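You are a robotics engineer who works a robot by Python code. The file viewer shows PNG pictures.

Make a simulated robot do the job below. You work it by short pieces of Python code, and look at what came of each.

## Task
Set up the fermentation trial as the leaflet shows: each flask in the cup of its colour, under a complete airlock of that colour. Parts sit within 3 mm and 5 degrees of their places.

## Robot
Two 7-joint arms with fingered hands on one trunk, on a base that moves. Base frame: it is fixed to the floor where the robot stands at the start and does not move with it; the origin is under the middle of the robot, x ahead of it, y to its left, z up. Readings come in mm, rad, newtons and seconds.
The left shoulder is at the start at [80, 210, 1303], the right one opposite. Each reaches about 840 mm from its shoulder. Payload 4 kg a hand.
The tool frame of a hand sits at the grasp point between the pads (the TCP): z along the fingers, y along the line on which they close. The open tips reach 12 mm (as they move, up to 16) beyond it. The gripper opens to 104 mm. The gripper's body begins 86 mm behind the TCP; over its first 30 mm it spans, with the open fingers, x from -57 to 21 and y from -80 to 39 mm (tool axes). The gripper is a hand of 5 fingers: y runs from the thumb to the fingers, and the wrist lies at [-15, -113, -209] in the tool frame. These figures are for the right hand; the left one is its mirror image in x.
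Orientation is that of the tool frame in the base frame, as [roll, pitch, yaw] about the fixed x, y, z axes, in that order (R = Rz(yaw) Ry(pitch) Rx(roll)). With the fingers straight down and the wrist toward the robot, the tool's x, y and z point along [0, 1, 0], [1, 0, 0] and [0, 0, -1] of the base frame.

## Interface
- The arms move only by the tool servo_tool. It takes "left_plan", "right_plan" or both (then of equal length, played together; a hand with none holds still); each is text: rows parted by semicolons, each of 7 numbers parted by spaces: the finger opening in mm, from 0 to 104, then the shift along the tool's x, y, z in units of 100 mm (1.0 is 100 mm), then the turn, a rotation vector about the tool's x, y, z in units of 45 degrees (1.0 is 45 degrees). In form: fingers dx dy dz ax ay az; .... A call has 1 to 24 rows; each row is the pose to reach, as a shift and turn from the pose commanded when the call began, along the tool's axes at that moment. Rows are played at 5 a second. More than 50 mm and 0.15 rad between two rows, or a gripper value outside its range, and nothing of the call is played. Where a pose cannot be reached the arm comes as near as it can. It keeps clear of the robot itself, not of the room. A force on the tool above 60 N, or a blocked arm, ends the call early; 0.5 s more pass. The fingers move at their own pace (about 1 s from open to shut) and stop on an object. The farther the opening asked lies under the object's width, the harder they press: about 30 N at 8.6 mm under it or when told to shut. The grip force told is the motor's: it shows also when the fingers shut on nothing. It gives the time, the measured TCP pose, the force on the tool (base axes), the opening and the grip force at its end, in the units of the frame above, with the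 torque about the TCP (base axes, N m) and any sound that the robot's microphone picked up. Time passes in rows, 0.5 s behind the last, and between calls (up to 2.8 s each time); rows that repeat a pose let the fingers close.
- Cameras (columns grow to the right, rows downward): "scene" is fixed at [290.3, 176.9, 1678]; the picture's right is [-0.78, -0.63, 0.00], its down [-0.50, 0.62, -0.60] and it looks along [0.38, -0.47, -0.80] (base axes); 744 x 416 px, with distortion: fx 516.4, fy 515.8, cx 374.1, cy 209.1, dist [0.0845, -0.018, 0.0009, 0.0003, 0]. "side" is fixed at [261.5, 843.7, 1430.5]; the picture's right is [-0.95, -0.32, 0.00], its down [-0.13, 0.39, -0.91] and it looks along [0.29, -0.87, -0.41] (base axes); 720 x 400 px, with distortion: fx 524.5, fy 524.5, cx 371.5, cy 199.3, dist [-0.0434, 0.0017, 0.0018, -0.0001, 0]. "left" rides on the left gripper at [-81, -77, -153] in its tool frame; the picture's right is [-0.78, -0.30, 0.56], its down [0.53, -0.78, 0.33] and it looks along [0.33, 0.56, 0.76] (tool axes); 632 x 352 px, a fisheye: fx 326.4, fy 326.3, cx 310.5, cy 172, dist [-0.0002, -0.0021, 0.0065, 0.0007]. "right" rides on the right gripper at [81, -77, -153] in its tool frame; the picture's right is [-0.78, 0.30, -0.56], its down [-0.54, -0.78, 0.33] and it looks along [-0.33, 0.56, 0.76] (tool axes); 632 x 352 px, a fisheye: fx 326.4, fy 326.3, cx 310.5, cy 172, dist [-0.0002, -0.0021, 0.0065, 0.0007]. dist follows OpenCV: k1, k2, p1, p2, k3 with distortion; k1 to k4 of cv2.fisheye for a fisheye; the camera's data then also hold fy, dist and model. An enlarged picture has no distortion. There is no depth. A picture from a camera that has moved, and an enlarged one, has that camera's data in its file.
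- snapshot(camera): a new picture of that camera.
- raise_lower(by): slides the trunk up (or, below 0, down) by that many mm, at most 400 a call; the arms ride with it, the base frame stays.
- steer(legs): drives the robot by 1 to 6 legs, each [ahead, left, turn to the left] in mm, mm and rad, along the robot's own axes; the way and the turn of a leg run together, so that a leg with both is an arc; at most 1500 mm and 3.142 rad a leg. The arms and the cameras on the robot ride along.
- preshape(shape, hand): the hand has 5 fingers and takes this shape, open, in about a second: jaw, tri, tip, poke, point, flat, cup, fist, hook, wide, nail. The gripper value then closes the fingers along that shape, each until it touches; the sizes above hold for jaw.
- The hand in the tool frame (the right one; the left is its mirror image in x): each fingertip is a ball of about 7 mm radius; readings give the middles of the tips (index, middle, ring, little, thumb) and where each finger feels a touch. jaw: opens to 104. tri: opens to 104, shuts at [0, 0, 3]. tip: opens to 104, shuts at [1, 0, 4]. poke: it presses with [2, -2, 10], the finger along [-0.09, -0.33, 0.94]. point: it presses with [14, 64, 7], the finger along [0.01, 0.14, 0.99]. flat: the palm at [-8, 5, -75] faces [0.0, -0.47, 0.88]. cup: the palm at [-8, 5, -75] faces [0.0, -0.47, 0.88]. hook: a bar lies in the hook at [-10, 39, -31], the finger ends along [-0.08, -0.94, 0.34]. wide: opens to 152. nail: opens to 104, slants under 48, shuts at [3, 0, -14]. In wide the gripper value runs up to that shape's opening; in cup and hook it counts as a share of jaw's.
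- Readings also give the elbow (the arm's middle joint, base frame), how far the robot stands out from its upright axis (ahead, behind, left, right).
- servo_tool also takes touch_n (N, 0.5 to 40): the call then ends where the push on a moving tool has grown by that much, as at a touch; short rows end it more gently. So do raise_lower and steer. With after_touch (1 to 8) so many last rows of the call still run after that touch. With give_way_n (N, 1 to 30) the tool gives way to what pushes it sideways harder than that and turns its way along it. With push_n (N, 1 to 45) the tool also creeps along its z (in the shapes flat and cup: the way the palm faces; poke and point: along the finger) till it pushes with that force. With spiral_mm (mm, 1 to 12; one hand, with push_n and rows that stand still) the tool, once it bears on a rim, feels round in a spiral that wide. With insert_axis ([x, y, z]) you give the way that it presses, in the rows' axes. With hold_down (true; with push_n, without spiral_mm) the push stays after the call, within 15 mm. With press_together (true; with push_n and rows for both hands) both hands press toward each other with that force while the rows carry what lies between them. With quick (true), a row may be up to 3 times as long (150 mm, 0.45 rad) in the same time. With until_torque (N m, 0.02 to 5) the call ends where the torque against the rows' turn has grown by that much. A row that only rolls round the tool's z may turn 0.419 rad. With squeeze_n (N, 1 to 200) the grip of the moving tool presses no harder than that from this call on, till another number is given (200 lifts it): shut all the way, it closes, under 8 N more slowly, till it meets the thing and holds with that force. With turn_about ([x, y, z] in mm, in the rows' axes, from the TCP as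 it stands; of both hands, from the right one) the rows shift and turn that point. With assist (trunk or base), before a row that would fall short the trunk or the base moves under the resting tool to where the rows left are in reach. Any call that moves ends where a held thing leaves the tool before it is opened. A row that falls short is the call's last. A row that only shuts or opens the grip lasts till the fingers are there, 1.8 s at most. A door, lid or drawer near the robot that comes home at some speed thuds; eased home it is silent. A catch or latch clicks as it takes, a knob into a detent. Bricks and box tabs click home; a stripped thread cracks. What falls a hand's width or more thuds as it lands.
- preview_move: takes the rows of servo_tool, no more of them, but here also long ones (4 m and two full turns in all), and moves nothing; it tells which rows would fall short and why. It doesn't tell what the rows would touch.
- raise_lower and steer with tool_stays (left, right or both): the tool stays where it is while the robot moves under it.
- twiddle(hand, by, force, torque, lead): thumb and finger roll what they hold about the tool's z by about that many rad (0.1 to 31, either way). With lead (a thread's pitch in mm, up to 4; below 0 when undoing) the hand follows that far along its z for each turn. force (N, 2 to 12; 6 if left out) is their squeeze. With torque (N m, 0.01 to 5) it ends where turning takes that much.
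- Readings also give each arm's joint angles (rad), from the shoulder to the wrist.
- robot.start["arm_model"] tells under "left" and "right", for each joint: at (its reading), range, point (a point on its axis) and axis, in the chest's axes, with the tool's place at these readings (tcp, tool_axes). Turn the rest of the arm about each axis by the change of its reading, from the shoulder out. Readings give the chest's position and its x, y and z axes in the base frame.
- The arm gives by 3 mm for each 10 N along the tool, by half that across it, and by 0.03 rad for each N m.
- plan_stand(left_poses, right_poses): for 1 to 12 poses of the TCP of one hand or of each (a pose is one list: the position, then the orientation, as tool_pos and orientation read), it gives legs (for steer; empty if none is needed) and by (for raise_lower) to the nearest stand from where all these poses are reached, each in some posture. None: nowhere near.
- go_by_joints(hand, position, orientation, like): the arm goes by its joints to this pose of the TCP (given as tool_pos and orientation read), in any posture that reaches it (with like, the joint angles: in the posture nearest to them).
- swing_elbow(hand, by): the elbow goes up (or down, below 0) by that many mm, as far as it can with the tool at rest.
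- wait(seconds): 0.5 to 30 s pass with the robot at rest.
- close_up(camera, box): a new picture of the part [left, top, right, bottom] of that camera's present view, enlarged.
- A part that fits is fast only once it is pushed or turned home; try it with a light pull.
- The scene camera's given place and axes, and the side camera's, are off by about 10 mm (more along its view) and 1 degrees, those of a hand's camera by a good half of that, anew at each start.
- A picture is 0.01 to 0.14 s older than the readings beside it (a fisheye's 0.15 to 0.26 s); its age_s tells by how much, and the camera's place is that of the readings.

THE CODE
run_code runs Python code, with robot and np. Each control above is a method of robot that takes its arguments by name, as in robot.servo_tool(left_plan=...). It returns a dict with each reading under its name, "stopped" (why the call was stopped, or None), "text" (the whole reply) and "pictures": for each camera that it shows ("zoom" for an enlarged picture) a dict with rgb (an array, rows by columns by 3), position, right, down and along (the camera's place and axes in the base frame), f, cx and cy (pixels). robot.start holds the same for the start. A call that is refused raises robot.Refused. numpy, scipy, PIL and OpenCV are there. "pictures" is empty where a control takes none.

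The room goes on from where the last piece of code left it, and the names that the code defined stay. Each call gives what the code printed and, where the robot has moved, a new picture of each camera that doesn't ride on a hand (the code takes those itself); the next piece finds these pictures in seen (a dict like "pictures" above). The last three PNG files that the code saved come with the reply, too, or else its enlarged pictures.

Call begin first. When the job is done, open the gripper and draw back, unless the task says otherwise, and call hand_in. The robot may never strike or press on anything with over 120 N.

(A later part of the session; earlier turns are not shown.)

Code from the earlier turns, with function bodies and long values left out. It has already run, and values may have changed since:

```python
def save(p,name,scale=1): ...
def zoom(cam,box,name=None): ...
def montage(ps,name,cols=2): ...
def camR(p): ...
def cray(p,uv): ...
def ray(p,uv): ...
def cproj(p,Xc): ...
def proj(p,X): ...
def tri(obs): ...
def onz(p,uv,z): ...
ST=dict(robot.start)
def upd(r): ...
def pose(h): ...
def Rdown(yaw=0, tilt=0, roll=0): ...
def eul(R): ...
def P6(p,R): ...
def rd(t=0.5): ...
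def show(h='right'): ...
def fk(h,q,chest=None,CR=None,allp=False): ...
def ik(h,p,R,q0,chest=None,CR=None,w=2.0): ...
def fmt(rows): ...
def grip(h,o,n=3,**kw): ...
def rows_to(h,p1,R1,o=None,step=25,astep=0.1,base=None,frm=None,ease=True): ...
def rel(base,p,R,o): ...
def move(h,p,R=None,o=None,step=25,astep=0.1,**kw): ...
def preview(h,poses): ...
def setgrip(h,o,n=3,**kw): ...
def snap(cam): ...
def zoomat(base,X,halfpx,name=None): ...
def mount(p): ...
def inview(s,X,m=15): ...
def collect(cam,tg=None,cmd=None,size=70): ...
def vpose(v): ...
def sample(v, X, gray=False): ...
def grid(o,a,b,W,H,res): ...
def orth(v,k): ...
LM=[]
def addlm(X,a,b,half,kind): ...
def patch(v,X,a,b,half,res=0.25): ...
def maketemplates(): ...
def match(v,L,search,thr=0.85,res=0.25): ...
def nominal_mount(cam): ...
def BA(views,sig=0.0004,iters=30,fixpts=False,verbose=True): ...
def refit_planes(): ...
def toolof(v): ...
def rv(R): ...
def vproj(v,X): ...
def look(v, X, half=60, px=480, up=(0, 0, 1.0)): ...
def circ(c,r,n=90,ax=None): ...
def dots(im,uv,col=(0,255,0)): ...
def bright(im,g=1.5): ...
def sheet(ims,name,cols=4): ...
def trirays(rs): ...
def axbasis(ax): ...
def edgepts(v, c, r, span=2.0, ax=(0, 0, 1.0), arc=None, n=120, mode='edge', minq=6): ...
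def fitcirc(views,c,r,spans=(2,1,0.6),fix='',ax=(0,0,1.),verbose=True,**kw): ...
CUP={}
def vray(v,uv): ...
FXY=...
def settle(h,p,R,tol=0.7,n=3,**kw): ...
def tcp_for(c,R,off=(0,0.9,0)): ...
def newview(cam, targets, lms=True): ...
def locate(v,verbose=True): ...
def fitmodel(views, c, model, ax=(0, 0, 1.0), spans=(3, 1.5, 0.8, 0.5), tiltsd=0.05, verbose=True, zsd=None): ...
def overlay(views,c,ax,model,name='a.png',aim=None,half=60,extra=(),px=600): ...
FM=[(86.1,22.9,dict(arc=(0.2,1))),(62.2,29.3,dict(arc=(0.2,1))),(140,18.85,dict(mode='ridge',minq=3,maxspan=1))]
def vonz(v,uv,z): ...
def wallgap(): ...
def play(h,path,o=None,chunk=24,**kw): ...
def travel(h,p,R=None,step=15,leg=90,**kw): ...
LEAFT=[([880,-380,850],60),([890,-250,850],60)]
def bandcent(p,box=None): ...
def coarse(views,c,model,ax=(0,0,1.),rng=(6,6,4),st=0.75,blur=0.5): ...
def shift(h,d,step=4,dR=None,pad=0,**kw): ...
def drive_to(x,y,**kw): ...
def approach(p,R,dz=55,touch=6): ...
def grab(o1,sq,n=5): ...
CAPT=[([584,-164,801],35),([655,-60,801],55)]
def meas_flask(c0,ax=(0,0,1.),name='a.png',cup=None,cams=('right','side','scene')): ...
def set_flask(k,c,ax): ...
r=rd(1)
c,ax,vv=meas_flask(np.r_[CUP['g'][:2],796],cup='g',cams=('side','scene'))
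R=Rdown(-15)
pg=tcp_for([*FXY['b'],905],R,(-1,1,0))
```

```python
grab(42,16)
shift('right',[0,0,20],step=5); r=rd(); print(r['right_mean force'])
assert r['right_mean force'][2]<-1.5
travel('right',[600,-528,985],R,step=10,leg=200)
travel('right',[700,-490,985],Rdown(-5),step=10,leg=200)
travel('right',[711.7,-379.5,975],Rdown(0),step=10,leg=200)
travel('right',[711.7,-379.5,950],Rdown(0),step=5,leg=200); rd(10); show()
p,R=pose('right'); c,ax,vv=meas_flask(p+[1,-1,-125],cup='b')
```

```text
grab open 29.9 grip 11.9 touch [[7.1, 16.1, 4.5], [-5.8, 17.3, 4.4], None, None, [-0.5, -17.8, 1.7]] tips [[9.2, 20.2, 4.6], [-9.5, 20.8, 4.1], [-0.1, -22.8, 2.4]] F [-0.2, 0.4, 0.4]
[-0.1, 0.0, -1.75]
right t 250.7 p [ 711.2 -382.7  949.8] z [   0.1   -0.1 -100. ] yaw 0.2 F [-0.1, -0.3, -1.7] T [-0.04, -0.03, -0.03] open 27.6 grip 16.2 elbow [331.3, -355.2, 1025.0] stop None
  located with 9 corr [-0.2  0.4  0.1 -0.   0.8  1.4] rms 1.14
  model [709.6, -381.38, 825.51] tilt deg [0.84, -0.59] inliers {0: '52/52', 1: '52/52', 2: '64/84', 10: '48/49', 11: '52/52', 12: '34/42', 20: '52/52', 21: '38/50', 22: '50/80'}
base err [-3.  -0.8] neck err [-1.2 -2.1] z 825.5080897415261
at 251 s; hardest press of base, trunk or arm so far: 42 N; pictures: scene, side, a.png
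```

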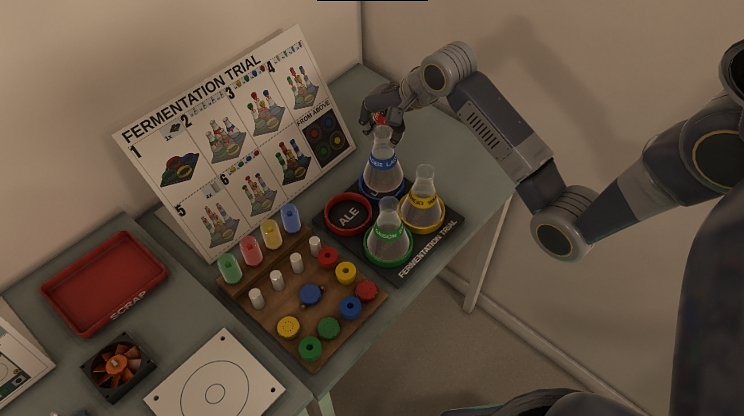

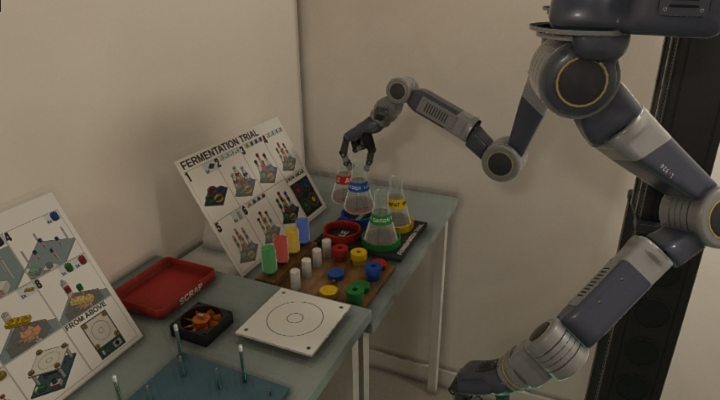

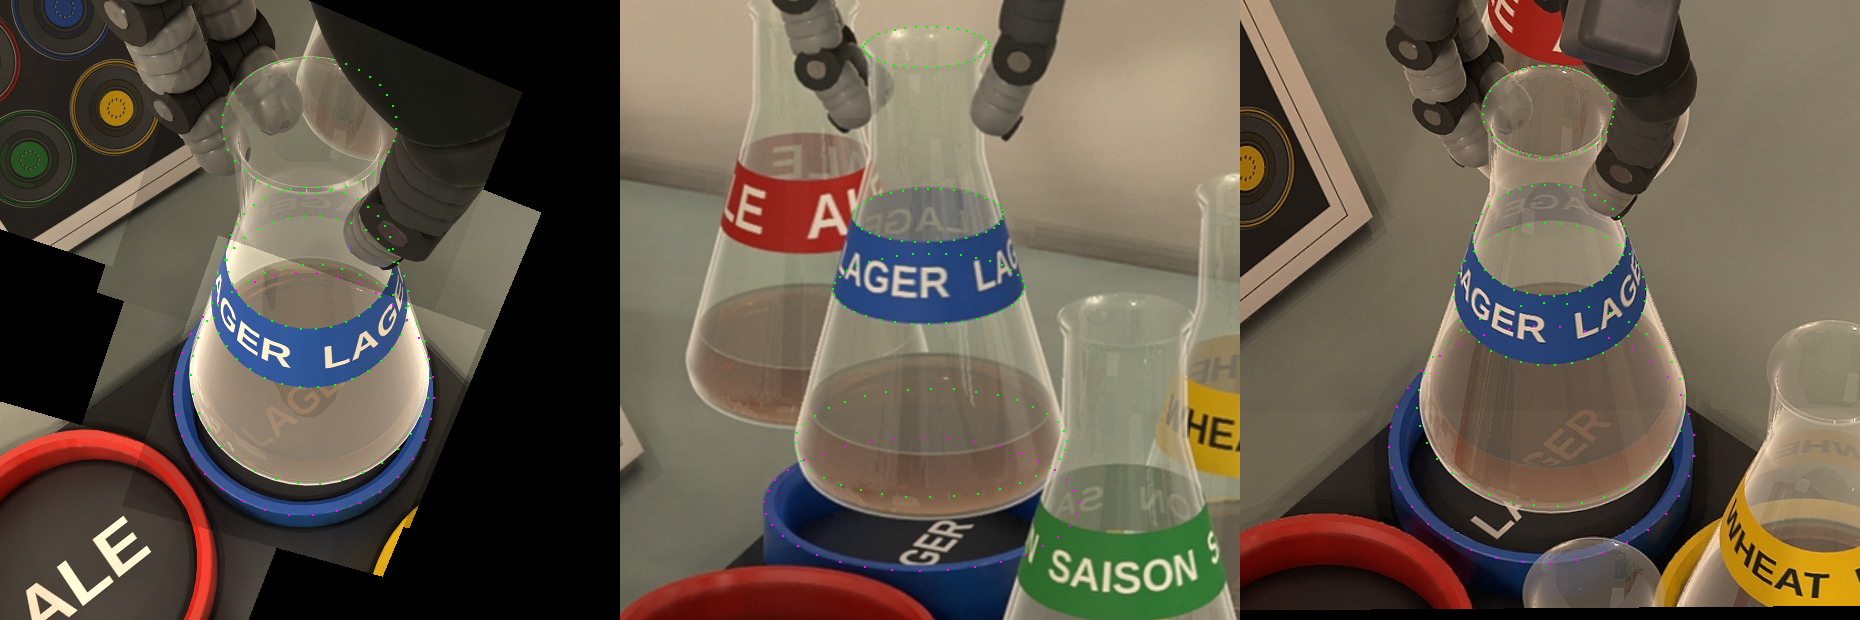

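```python
def set_flask(k,c,ax):
    e=((c+ax*20)[:2]-CUP[k][:2])
    shift('right',[-e[0],-e[1],819-c[2]],step=2); rd(2)
    r=shift('right',[0,0,-27],step=2.5,touch_n=3.5); r=rd(1); show(); print(r['right_mean force'],wallgap())
    return meas_flask(np.r_[CUP[k][:2],796],cup=k,cams=('side','scene'))
c,ax,vv=set_flask('b',c,ax)
```

```text
STOPPED stopped in row 13 (right hand): the force on the tool changed by as much as was asked; the commanded pose now lies on the row's line, as far along as the tool got
right t 258.0 p [ 712.5 -379.7  921. ] z [   0.1   -0.4 -100. ] yaw -0.2 F [0.6, 0.8, -0.6] T [0.03, -0.01, -0.03] open 27.5 grip 15.8 elbow [323.2, -352.9, 1017.4] stop None
[-0.33, 0.12, 0.02] 242.60800000000006
  model [713.5, -382.2, 796.0] tilt deg [-0.11, 0.26] inliers {0: '48/48', 1: '52/52', 2: '24/30', 10: '52/52', 11: '52/52', 12: '83/91'}
base err [ 0.9 -1.7] neck err [ 0.6 -1.1] z 795.9997755649739
at 258 s; hardest press of base, trunk or arm so far: 42 N; pictures: scene, side, a.png
```

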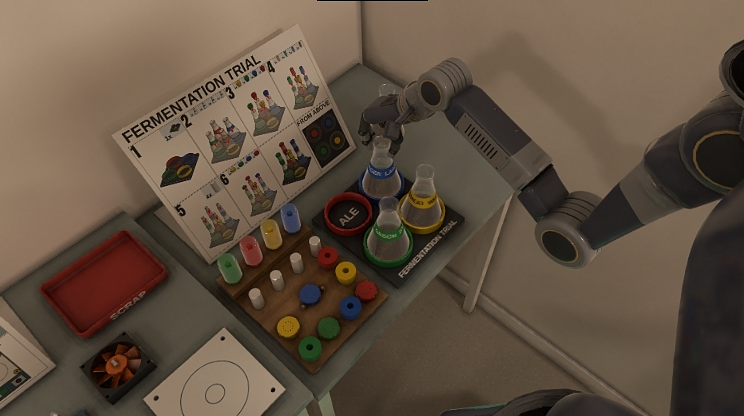

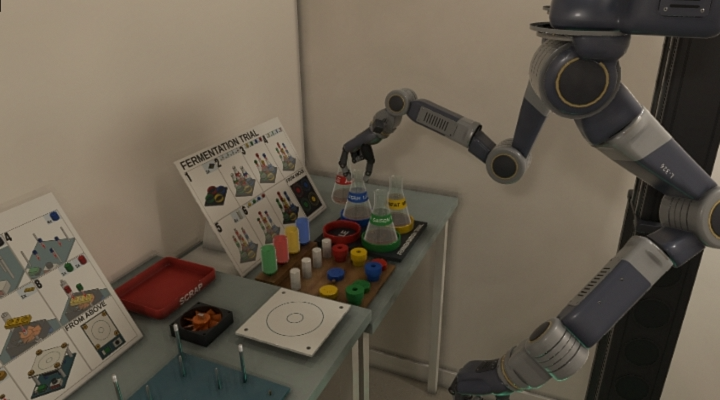

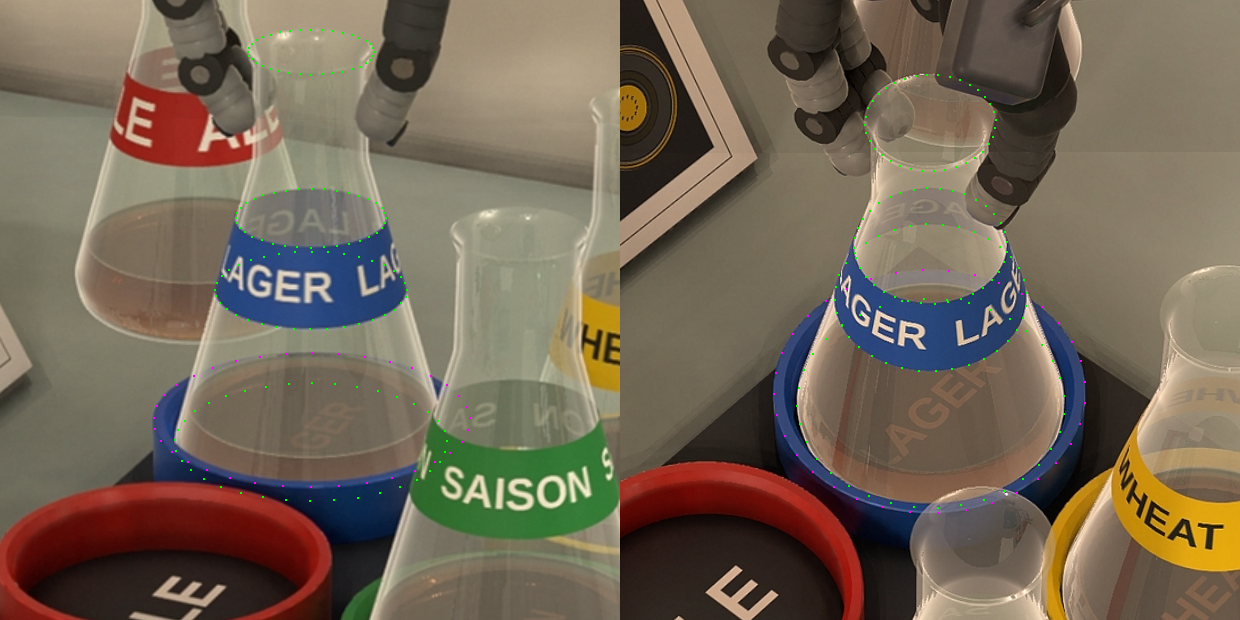

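```python
def traycheck():
    v=newview('scene',[([545,-270,796],30),([545,-370,796],30),([720,-277,796],30)])
    for i,L in enumerate(LM):
        if L['kind']=='tray':
            m=match(v,L,3,0.9)
            if m: print(i,np.round(m[2],2).tolist(),end='; ')
    print()
traycheck()
def recentre(k,c):
    e=c[:2]-CUP[k][:2]
    shift('right',[0,0,2.5],step=1.5); shift('right',[-e[0]*0.8,-e[1]*0.8,0],step=1); rd(3)
    r=shift('right',[0,0,-5],step=1,touch_n=3); r=rd(1); show(); print(r['right_mean force'])
    return meas_flask(np.r_[CUP[k][:2],796],cup=k,cams=('side','scene'))
c,ax,vv=recentre('b',c)
```

```text
0 [0.0, 0.05, 0.0]; 1 [0.01, -0.01, 0.0]; 11 [0.0, 0.06, 0.0]; 12 [-0.01, 0.06, 0.0]; 13 [-0.01, 0.04, 0.0]; 14 [0.05, -0.02, 0.0]; 15 [0.05, -0.04, 0.0]; 16 [0.08, -0.05, 0.0]; 17 [0.07, -0.06, 0.0]; 18 [0.03, -0.03, 0.0]; 
STOPPED stopped in row 6 (right hand): the force on the tool changed by as much as was asked; the commanded pose now lies on the row's line, as far along as the tool got
right t 265.0 p [ 712.6 -378.3  921.3] z [   0.1   -0.4 -100. ] yaw -0.2 F [-1.0, -0.8, -0.2] T [0.04, 0.0, 0.01] open 27.4 grip 16.3 elbow [323.6, -352.1, 1022.1] stop None
[-0.61, -0.16, -0.08]
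  model [710.82, -381.25, 796.77] tilt deg [1.22, 0.44] inliers {0: '51/52', 1: '53/53', 2: '29/34', 10: '53/53', 11: '53/53', 12: '91/101'}
base err [-1.8 -0.7] neck err [0.8 0.2] z 796.7698889947552
at 265 s; hardest press of base, trunk or arm so far: 42 N; pictures: scene, side, a.png
```

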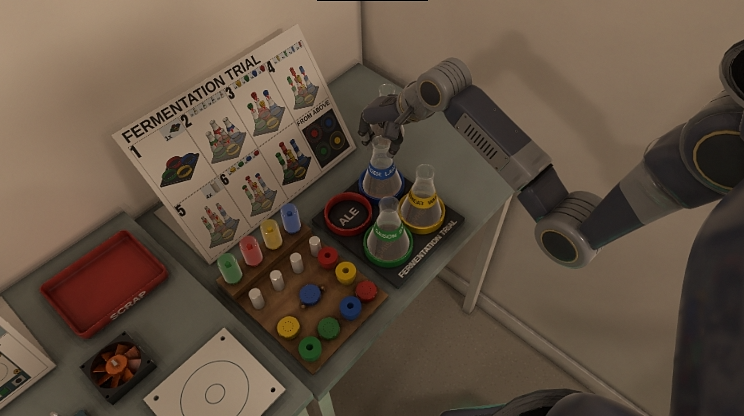

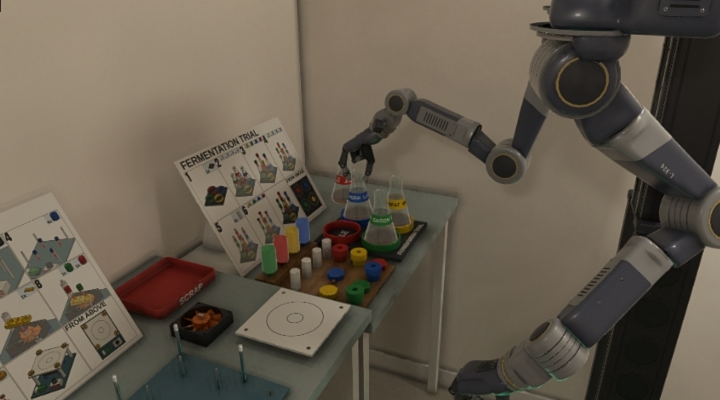

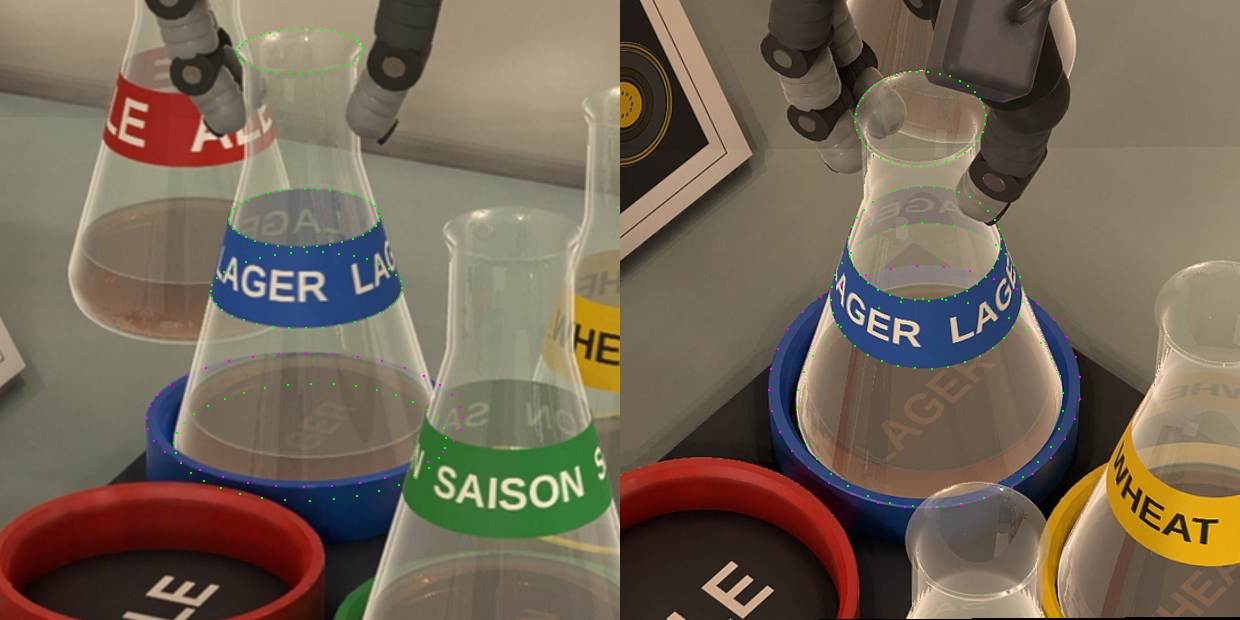

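```python
c,ax,vv=recentre('b',c+[-0.3,0,0])
```

```text
STOPPED stopped in row 7 (right hand): the force on the tool changed by as much as was asked; the commanded pose now lies on the row's line, as far along as the tool got
right t 272.2 p [ 714.2 -378.1  920.8] z [   0.1   -0.4 -100. ] yaw -0.2 F [-0.8, 0.8, 0.4] T [0.01, -0.01, 0.02] open 28.5 grip 15.9 elbow [320.4, -351.6, 1017.8] stop None
[-0.3, 0.37, -0.3]
  model [713.66, -379.25, 796.21] tilt deg [0.28, 0.08] inliers {0: '52/52', 1: '49/49', 2: '43/45', 10: '52/52', 11: '52/52', 12: '82/94'}
base err [1.  1.3] neck err [1.6 1.5] z 796.2106197719839
at 272 s; hardest press of base, trunk or arm so far: 42 N; pictures: scene, side, a.png
```

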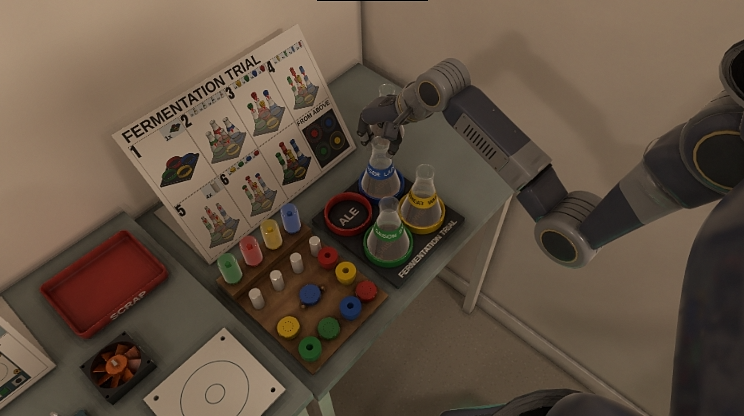

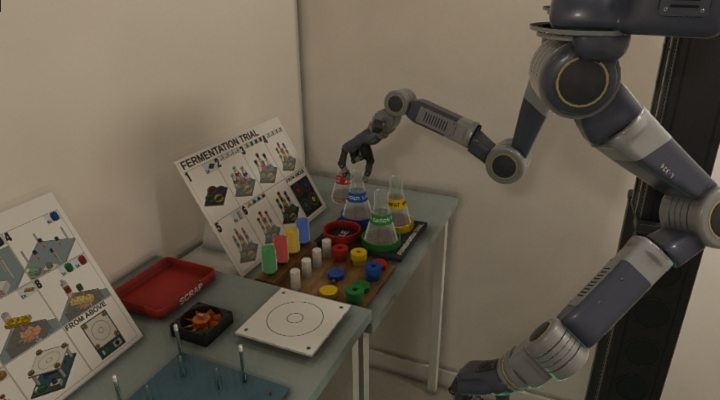

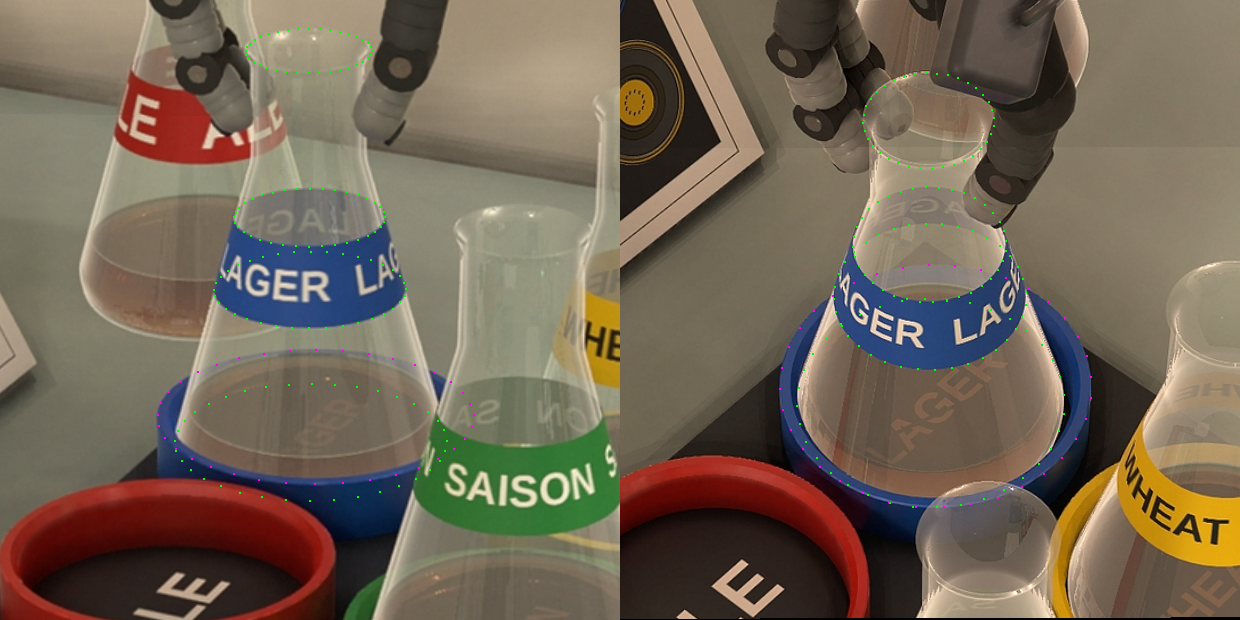

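```python
def recentre(k,c,ax,w=8):
    e=(c+ax*50)[:2]-CUP[k][:2]
    shift('right',[-e[0]*0.9,-e[1]*0.9,1.8],step=0.5); rd(w)
    r=shift('right',[0,0,-4],step=0.6,touch_n=2.5); r=rd(1); show(); print(r['right_mean force'])
    return meas_flask(np.r_[CUP[k][:2],796],cup=k,cams=('side','scene'))
c,ax,vv=recentre('b',c,ax)
```

```text
STOPPED stopped in row 9 (right hand): the force on the tool changed by as much as was asked; the commanded pose now lies on the row's line, as far along as the tool got
right t 285.2 p [ 712.2 -378.8  921.4] z [   0.1   -0.4 -100. ] yaw -0.2 F [-0.1, 0.7, -0.8] T [-0.01, -0.05, 0.02] open 28.2 grip 16.7 elbow [320.0, -351.4, 1020.7] stop None
[-0.27, 0.21, -0.73]
  model [712.21, -379.93, 796.35] tilt deg [0.38, -0.15] inliers {0: '52/52', 1: '52/52', 2: '28/32', 10: '52/52', 11: '52/52', 12: '77/91'}
base err [-0.4  0.6] neck err [0.4 0.3] z 796.3530170230275
at 285 s; hardest press of base, trunk or arm so far: 42 N; pictures: scene, side, a.png
```

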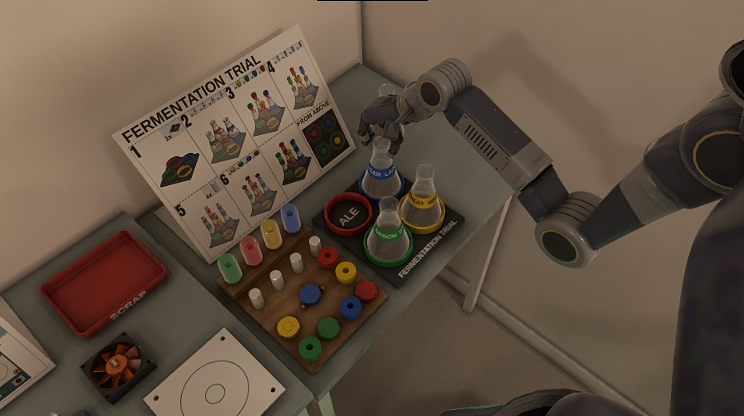

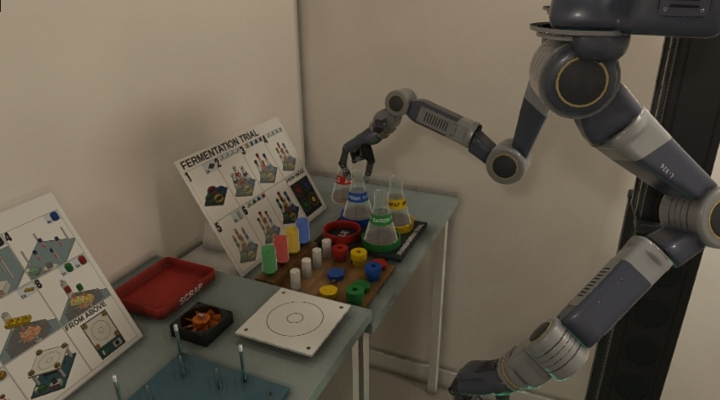

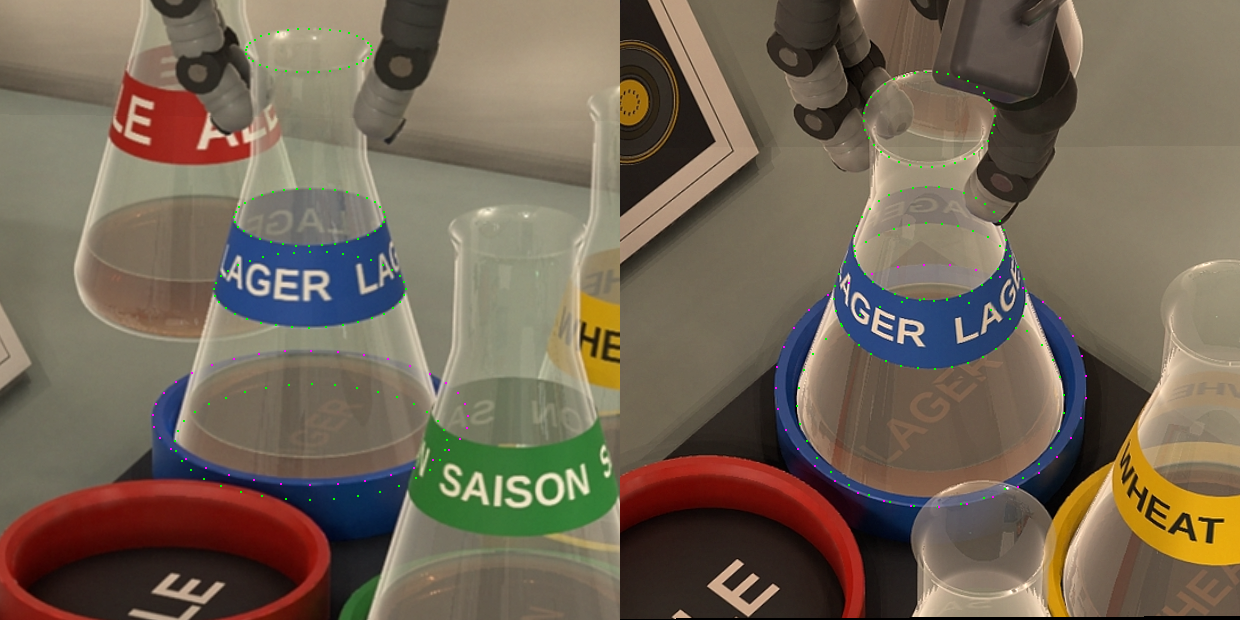

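```python
shift('right',[0,0,-0.7],step=1); setgrip('right',58,1); shift('right',[0,0,70],step=15)
R=Rdown(-12); pg=tcp_for([*FXY['r'],905],R,(-1,1,0))
print(preview('right',[(pg+[0,0,80],R),(pg,R),(pg+[0,0,180],R)]))
travel('right',pg+[0,0,80],R,step=25); print(ST['right_joint angles'],wallgap(),ST['stands out'])
approach(pg,R)
save(snap('right'),'a.png',1.5)
```

```text
every row is in reach
right fingertips at the last pose, as now bent (base frame): [[843.0, -521.0, 1080.0], [839.0, -538.0, 1080.0], [793.0, -546.0, 1139.0], [790.0, -557.0, 1146.0], [769.0, -515.0, 1081.0]]
[0.33, 0.876, 0.054, 0.969, 0.068, -1.203, -0.182] 197.30199999999996 [733.0, 270.0, 364.0, 459.0]
right t 296.8 p [ 806.7 -521.   904.2] z [   0.2   -0.4 -100. ] yaw -11.8 F [-0.5, 0.2, -1.1] T [0.0, 0.04, 0.02] open 57.5 grip 0.0 elbow [412.8, -400.0, 1080.9] stop None
  err [ 0.1  1.8 -0.8] wallgap 201
at 297 s; hardest press of base, trunk or arm so far: 42 N; pictures: scene, side, a.png
```

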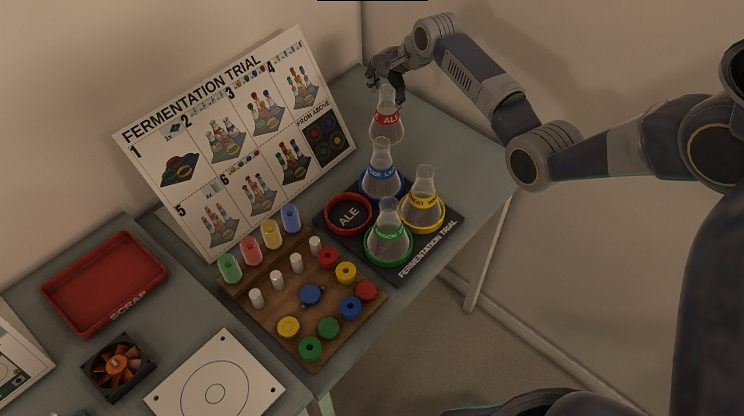

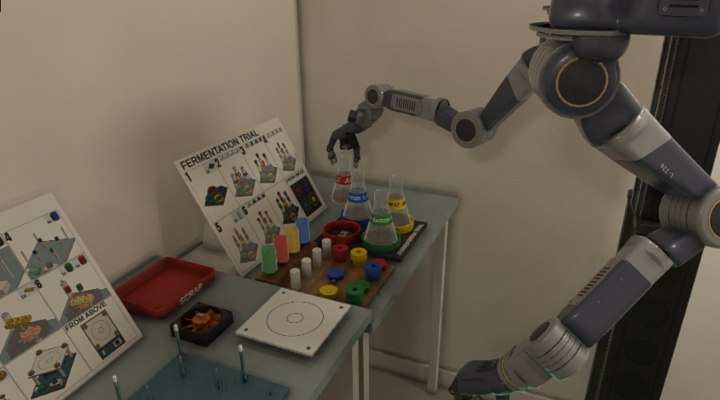

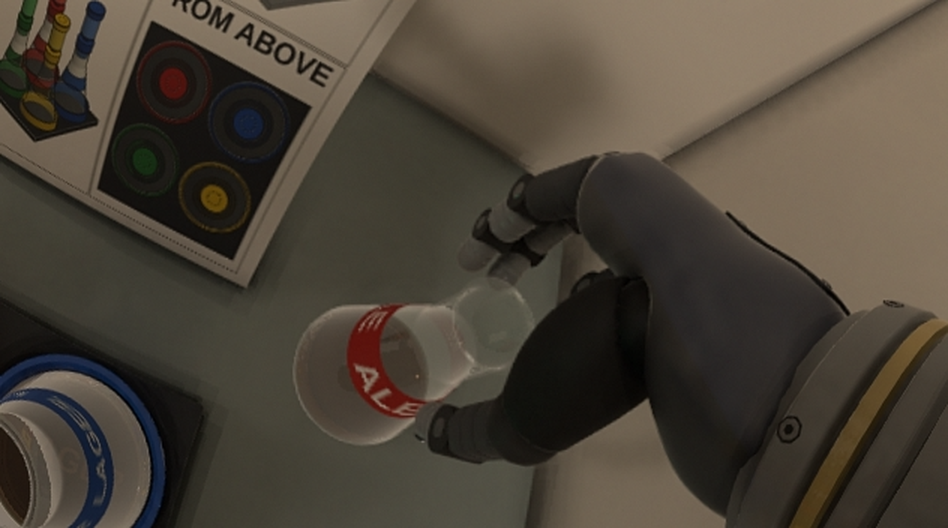

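```python
shift('right',[0,-1.8,0.5],step=1)
grab(42,16)
shift('right',[0,0,20],step=5); r=rd(); print(r['right_mean force'])
assert r['right_mean force'][2]<-1.5
travel('right',[795,-515,1088],R,step=12,leg=200)
travel('right',[721,-276,1088],Rdown(0),step=12,leg=130)
travel('right',[720.5,-276,975],Rdown(0),step=10,leg=200)
travel('right',[720.5,-276,949],Rdown(0),step=4,leg=200); rd(12); show()
p,R=pose('right'); c,ax,vv=meas_flask(p+[0,-1,-125],cup='r')
```

```text
grab open 30.0 grip 16.5 touch [[6.2, 19.1, 3.3], [-6.5, 18.5, 3.3], None, None, [-0.1, -16.5, 3.0]] tips [[7.9, 23.1, 2.2], [-10.0, 21.9, 2.8], [0.9, -20.5, 3.1]] F [0.0, -0.3, 0.3]
[0.05, -0.19, -2.12]
right t 330.8 p [ 721.4 -275.6  950.1] z [   0.6    0.  -100. ] yaw 0.1 F [0.1, -0.3, -2.4] T [-0.02, -0.03, 0.0] open 29.4 grip 15.9 elbow [337.0, -332.6, 1025.0] stop None
  located with 5 corr [-0.  -0.3  1.  -0.8 -0.1  0. ] rms 0.27
  model [723.19, -278.05, 822.5] tilt deg [0.02, 0.82] inliers {0: '10/18', 1: '9/17', 2: '61/80', 10: '50/52', 11: '50/52', 12: '56/62', 20: '52/52', 21: '52/52', 22: '39/53'}
base err [ 3.  -1.2] neck err [3.  0.5] z 822.4979337330751
at 331 s; hardest press of base, trunk or arm so far: 42 N; pictures: scene, side, a.png
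```

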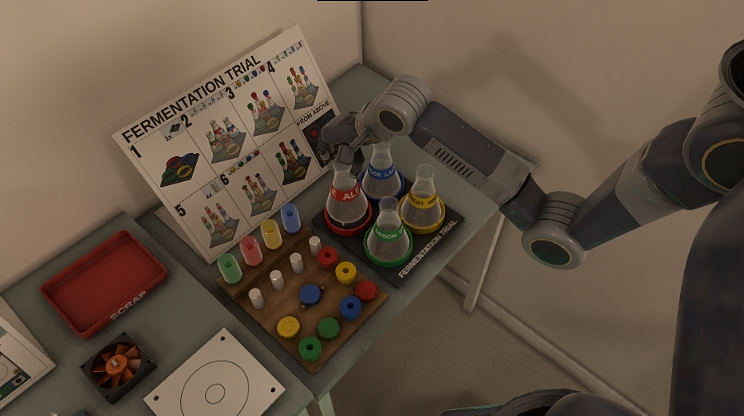

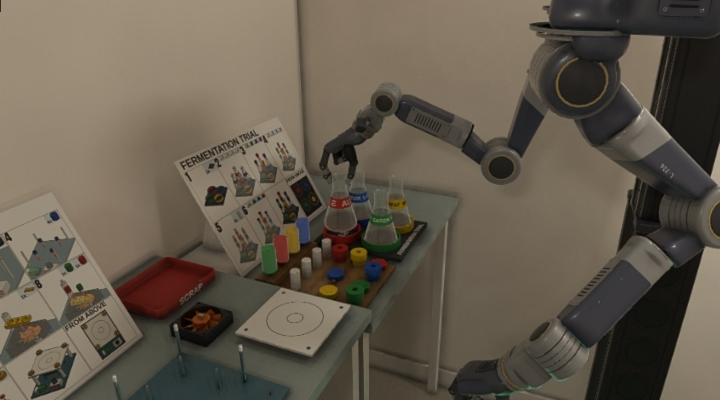

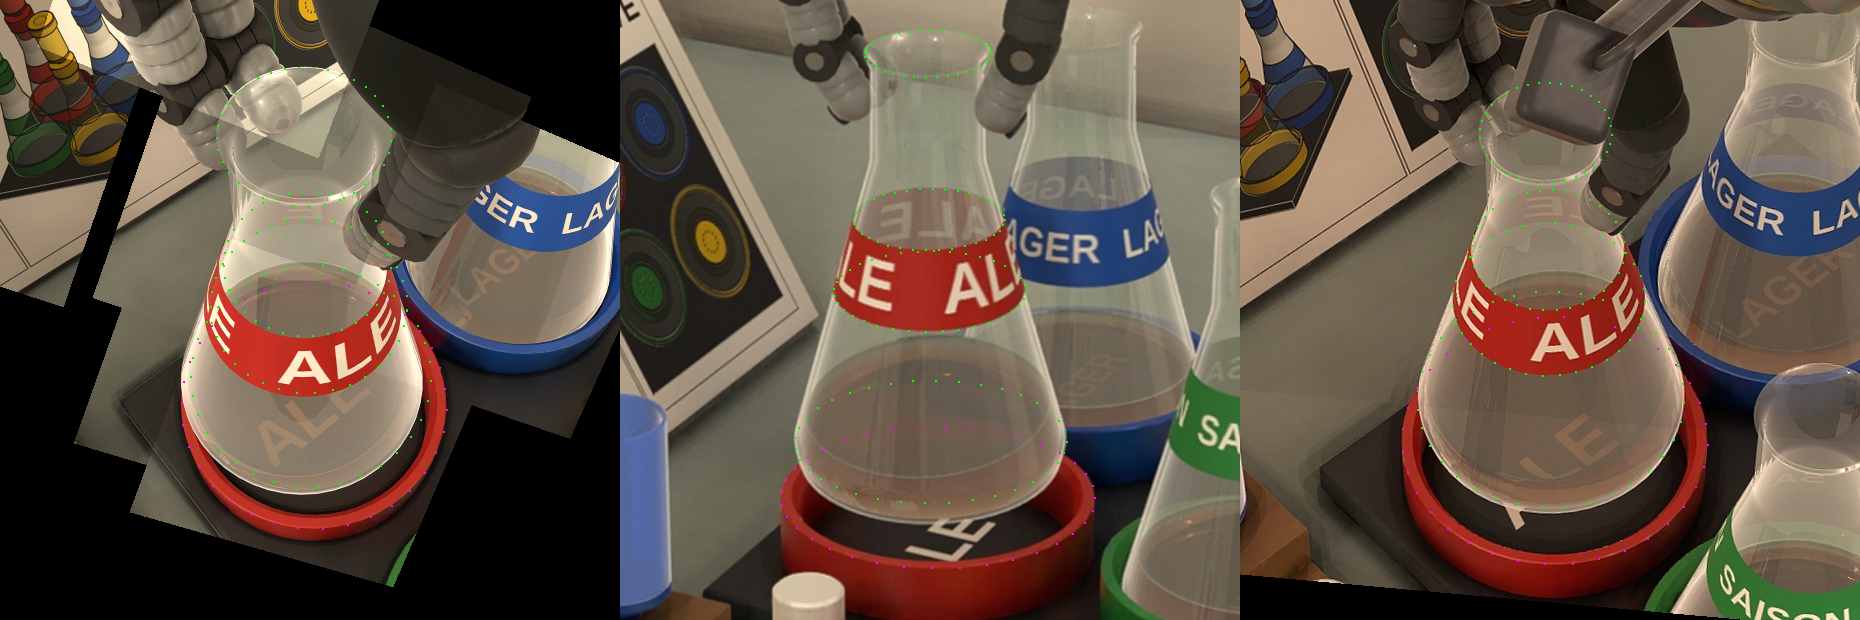

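```python
c,ax,vv=set_flask('r',c+[0,1.7,0],np.array([0,0,1.]))
```

```text
STOPPED stopped in row 13 (right hand): the force on the tool changed by as much as was asked; the commanded pose now lies on the row's line, as far along as the tool got
right t 338.2 p [ 718.7 -277.7  922.7] z [   0.5    0.  -100. ] yaw 0.1 F [-0.7, 0.8, -0.6] T [0.0, 0.0, 0.0] open 29.4 grip 15.9 elbow [327.1, -334.7, 1018.4] stop None
[-0.38, 0.25, 0.01] 261.06149999999997
  model [720.14, -277.06, 795.74] tilt deg [-0.05, -0.11] inliers {0: '52/52', 1: '52/52', 2: '61/66', 10: '52/52', 11: '52/52', 12: '70/79'}
base err [-0.1 -0.2] neck err [-0.2 -0.5] z 795.7369328998736
at 338 s; hardest press of base, trunk or arm so far: 42 N; pictures: scene, side, a.png
```

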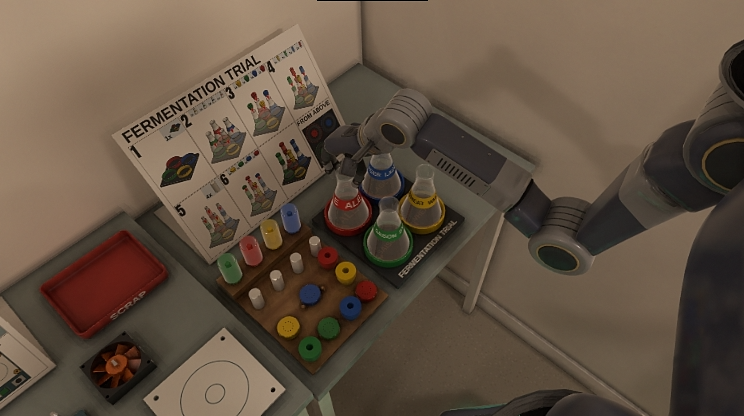

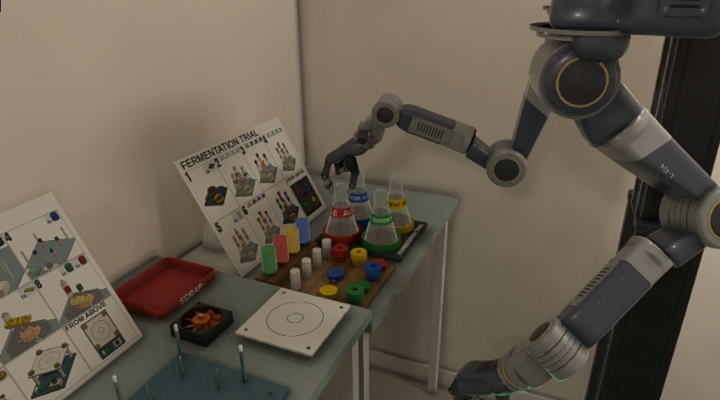

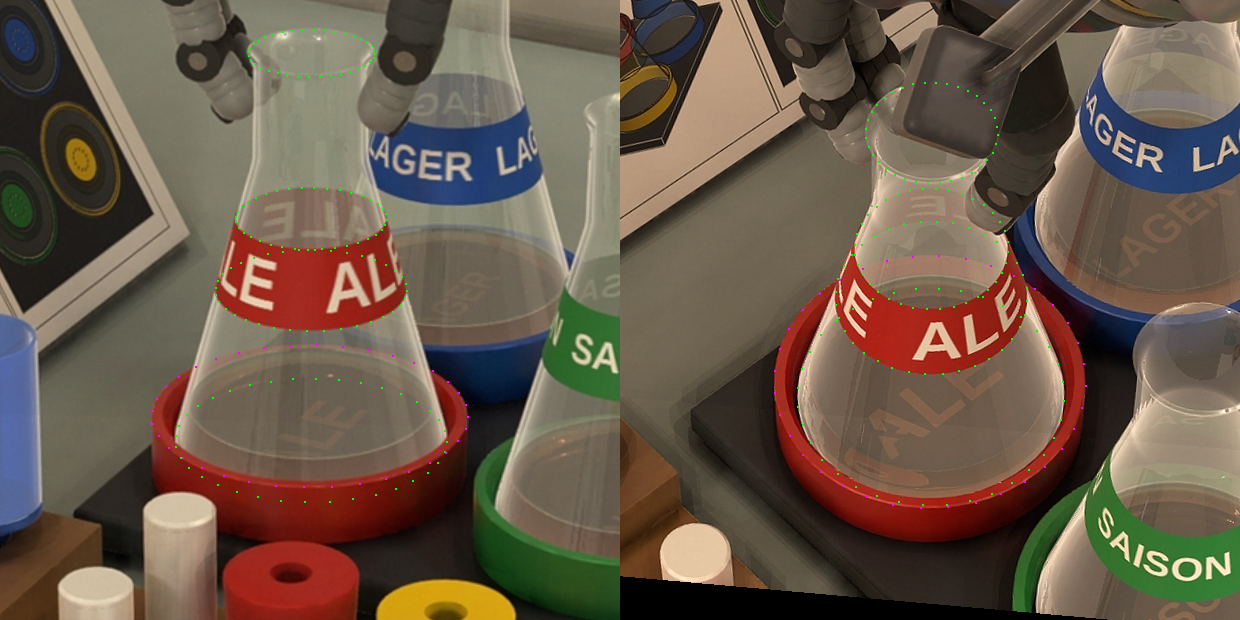

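```python
setgrip('right',58,1); shift('right',[0,0,80],step=15)
travel('right',[690,-400,1090],Rdown(-10),step=25); rd(1)
def survey(cams=('right','side','scene'),zs=(860,925)):
    vv=[]
    for cam in cams:
        tg=[(np.r_[CUP[k][:2],z],40 if cam=='right' else 30) for k in 'gryb' for z in zs]
        if cam=='right': tg+=LEAFT+CAPT+[([545,-290,796],50)]
        vv.append(newview(cam,tg))
    return vv
vv=survey()
FP={}
for k in 'gryb':
    c,ax=fitmodel(vv,np.r_[CUP[k][:2],795.9],FM,spans=(1.5,1,0.6),tiltsd=0.003); FP[k]=c; print(k,'err',c[:2]-CUP[k][:2])
save(vv[0]['s'],'a.png',1.5)
```

```text
located with 29 corr [-0.3 -0.6 -0.1  1.  -0.7  0.3] rms 0.74
  model [611.57, -270.03, 795.51] tilt deg [-0.16, 0.04] inliers {0: '53/53', 1: '53/53', 2: '31/69', 10: '52/52', 11: '52/52', 12: '56/62', 20: '53/53', 21: '52/53', 22: '85/111'}
g err [ 0.9 -1.3]
  model [720.12, -277.27, 795.63] tilt deg [-0.16, 0.24] inliers {0: '52/52', 1: '52/52', 2: '34/102', 10: '52/52', 11: '52/52', 12: '57/59', 20: '52/52', 21: '52/52', 22: '93/115'}
r err [-0.1 -0.4]
  model [603.62, -372.82, 795.67] tilt deg [-0.16, 0.08] inliers {0: '53/53', 1: '53/53', 2: '16/80', 10: '41/44', 11: '49/50', 12: '27/37', 20: '53/53', 21: '53/53', 22: '82/107'}
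y err [ 0.6 -0.3]
  model [712.64, -380.05, 795.68] tilt deg [-0.1, -0.02] inliers {0: '53/53', 1: '53/53', 2: '37/110', 10: '52/52', 11: '47/49', 12: '35/40', 20: '52/52', 21: '52/52', 22: '78/113'}
b err [0.  0.5]
at 346 s; hardest press of base, trunk or arm so far: 42 N; pictures: scene, side, a.png
```

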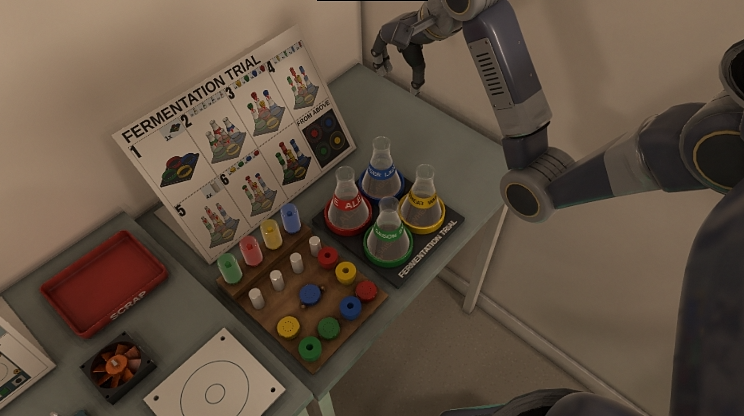

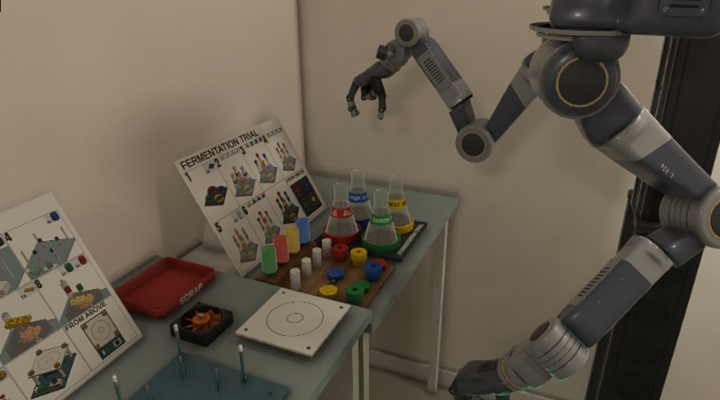

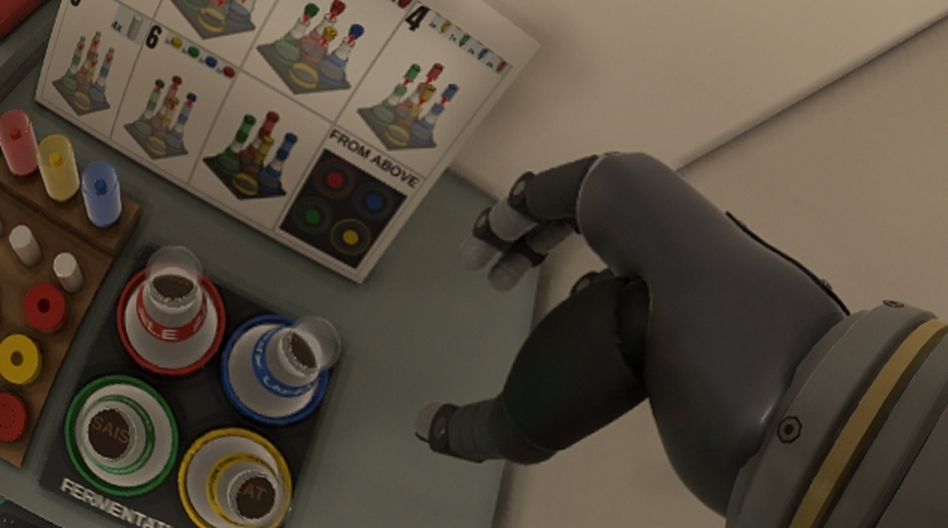

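```python
R=Rdown(0); pg=tcp_for(np.r_[FP['g'][:2],920],R,(-0.7,0.7,0))
travel('right',[660,-290,1030],R,step=25); travel('right',pg+[0,0,65],R,step=25); approach(pg,R)
settle('right',pg,R,n=2)
grab(42,16)
c,ax,vv=meas_flask(FP['g'],cup='g',cams=('side','scene'))
c,ax,vv=recentre('g',c,ax,10)
```

```text
right t 354.2 p [ 612.  -268.5  920.8] z [   0.3    0.  -100. ] yaw 0.0 F [0.0, -0.2, -0.6] T [-0.02, 0.04, -0.02] open 57.6 grip 0.1 elbow [231.0, -336.7, 1003.4] stop None
  err [1.1 0.8 0.8] wallgap 253
grab open 29.8 grip 11.0 touch [[6.0, 15.4, 2.6], [-6.9, 14.5, 4.8], None, None, [0.3, -18.9, 2.2]] tips [[8.7, 20.1, 4.3], [-9.2, 19.1, 4.2], [0.1, -24.1, 3.4]] F [0.6, 0.1, 0.6]
  model [611.33, -269.96, 795.71] tilt deg [-0.29, 0.16] inliers {0: '50/50', 1: '52/52', 2: '49/57', 10: '52/52', 11: '52/52', 12: '70/81'}
base err [ 0.7 -1.2] neck err [ 0.1 -0.8] z 795.7067465275566
STOPPED stopped in row 8 (right hand): the force on the tool changed by as much as was asked; the commanded pose now lies on the row's line, as far along as the tool got
right t 372.8 p [ 609.9 -268.1  919.5] z [   0.3    0.  -100. ] yaw 0.0 F [-0.2, 0.8, 1.6] T [-0.01, -0.03, -0.04] open 29.4 grip 13.8 elbow [224.5, -335.4, 1002.4] stop None
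[-0.08, 0.41, 1.8]
  model [610.31, -269.81, 795.55] tilt deg [-0.22, 0.14] inliers {0: '52/52', 1: '52/52', 2: '62/63', 10: '52/52', 11: '51/51', 12: '70/88'}
base err [-0.3 -1. ] neck err [-0.8 -0.7] z 795.5474966616476
at 373 s; hardest press of base, trunk or arm so far: 42 N; pictures: scene, side, a.png
```

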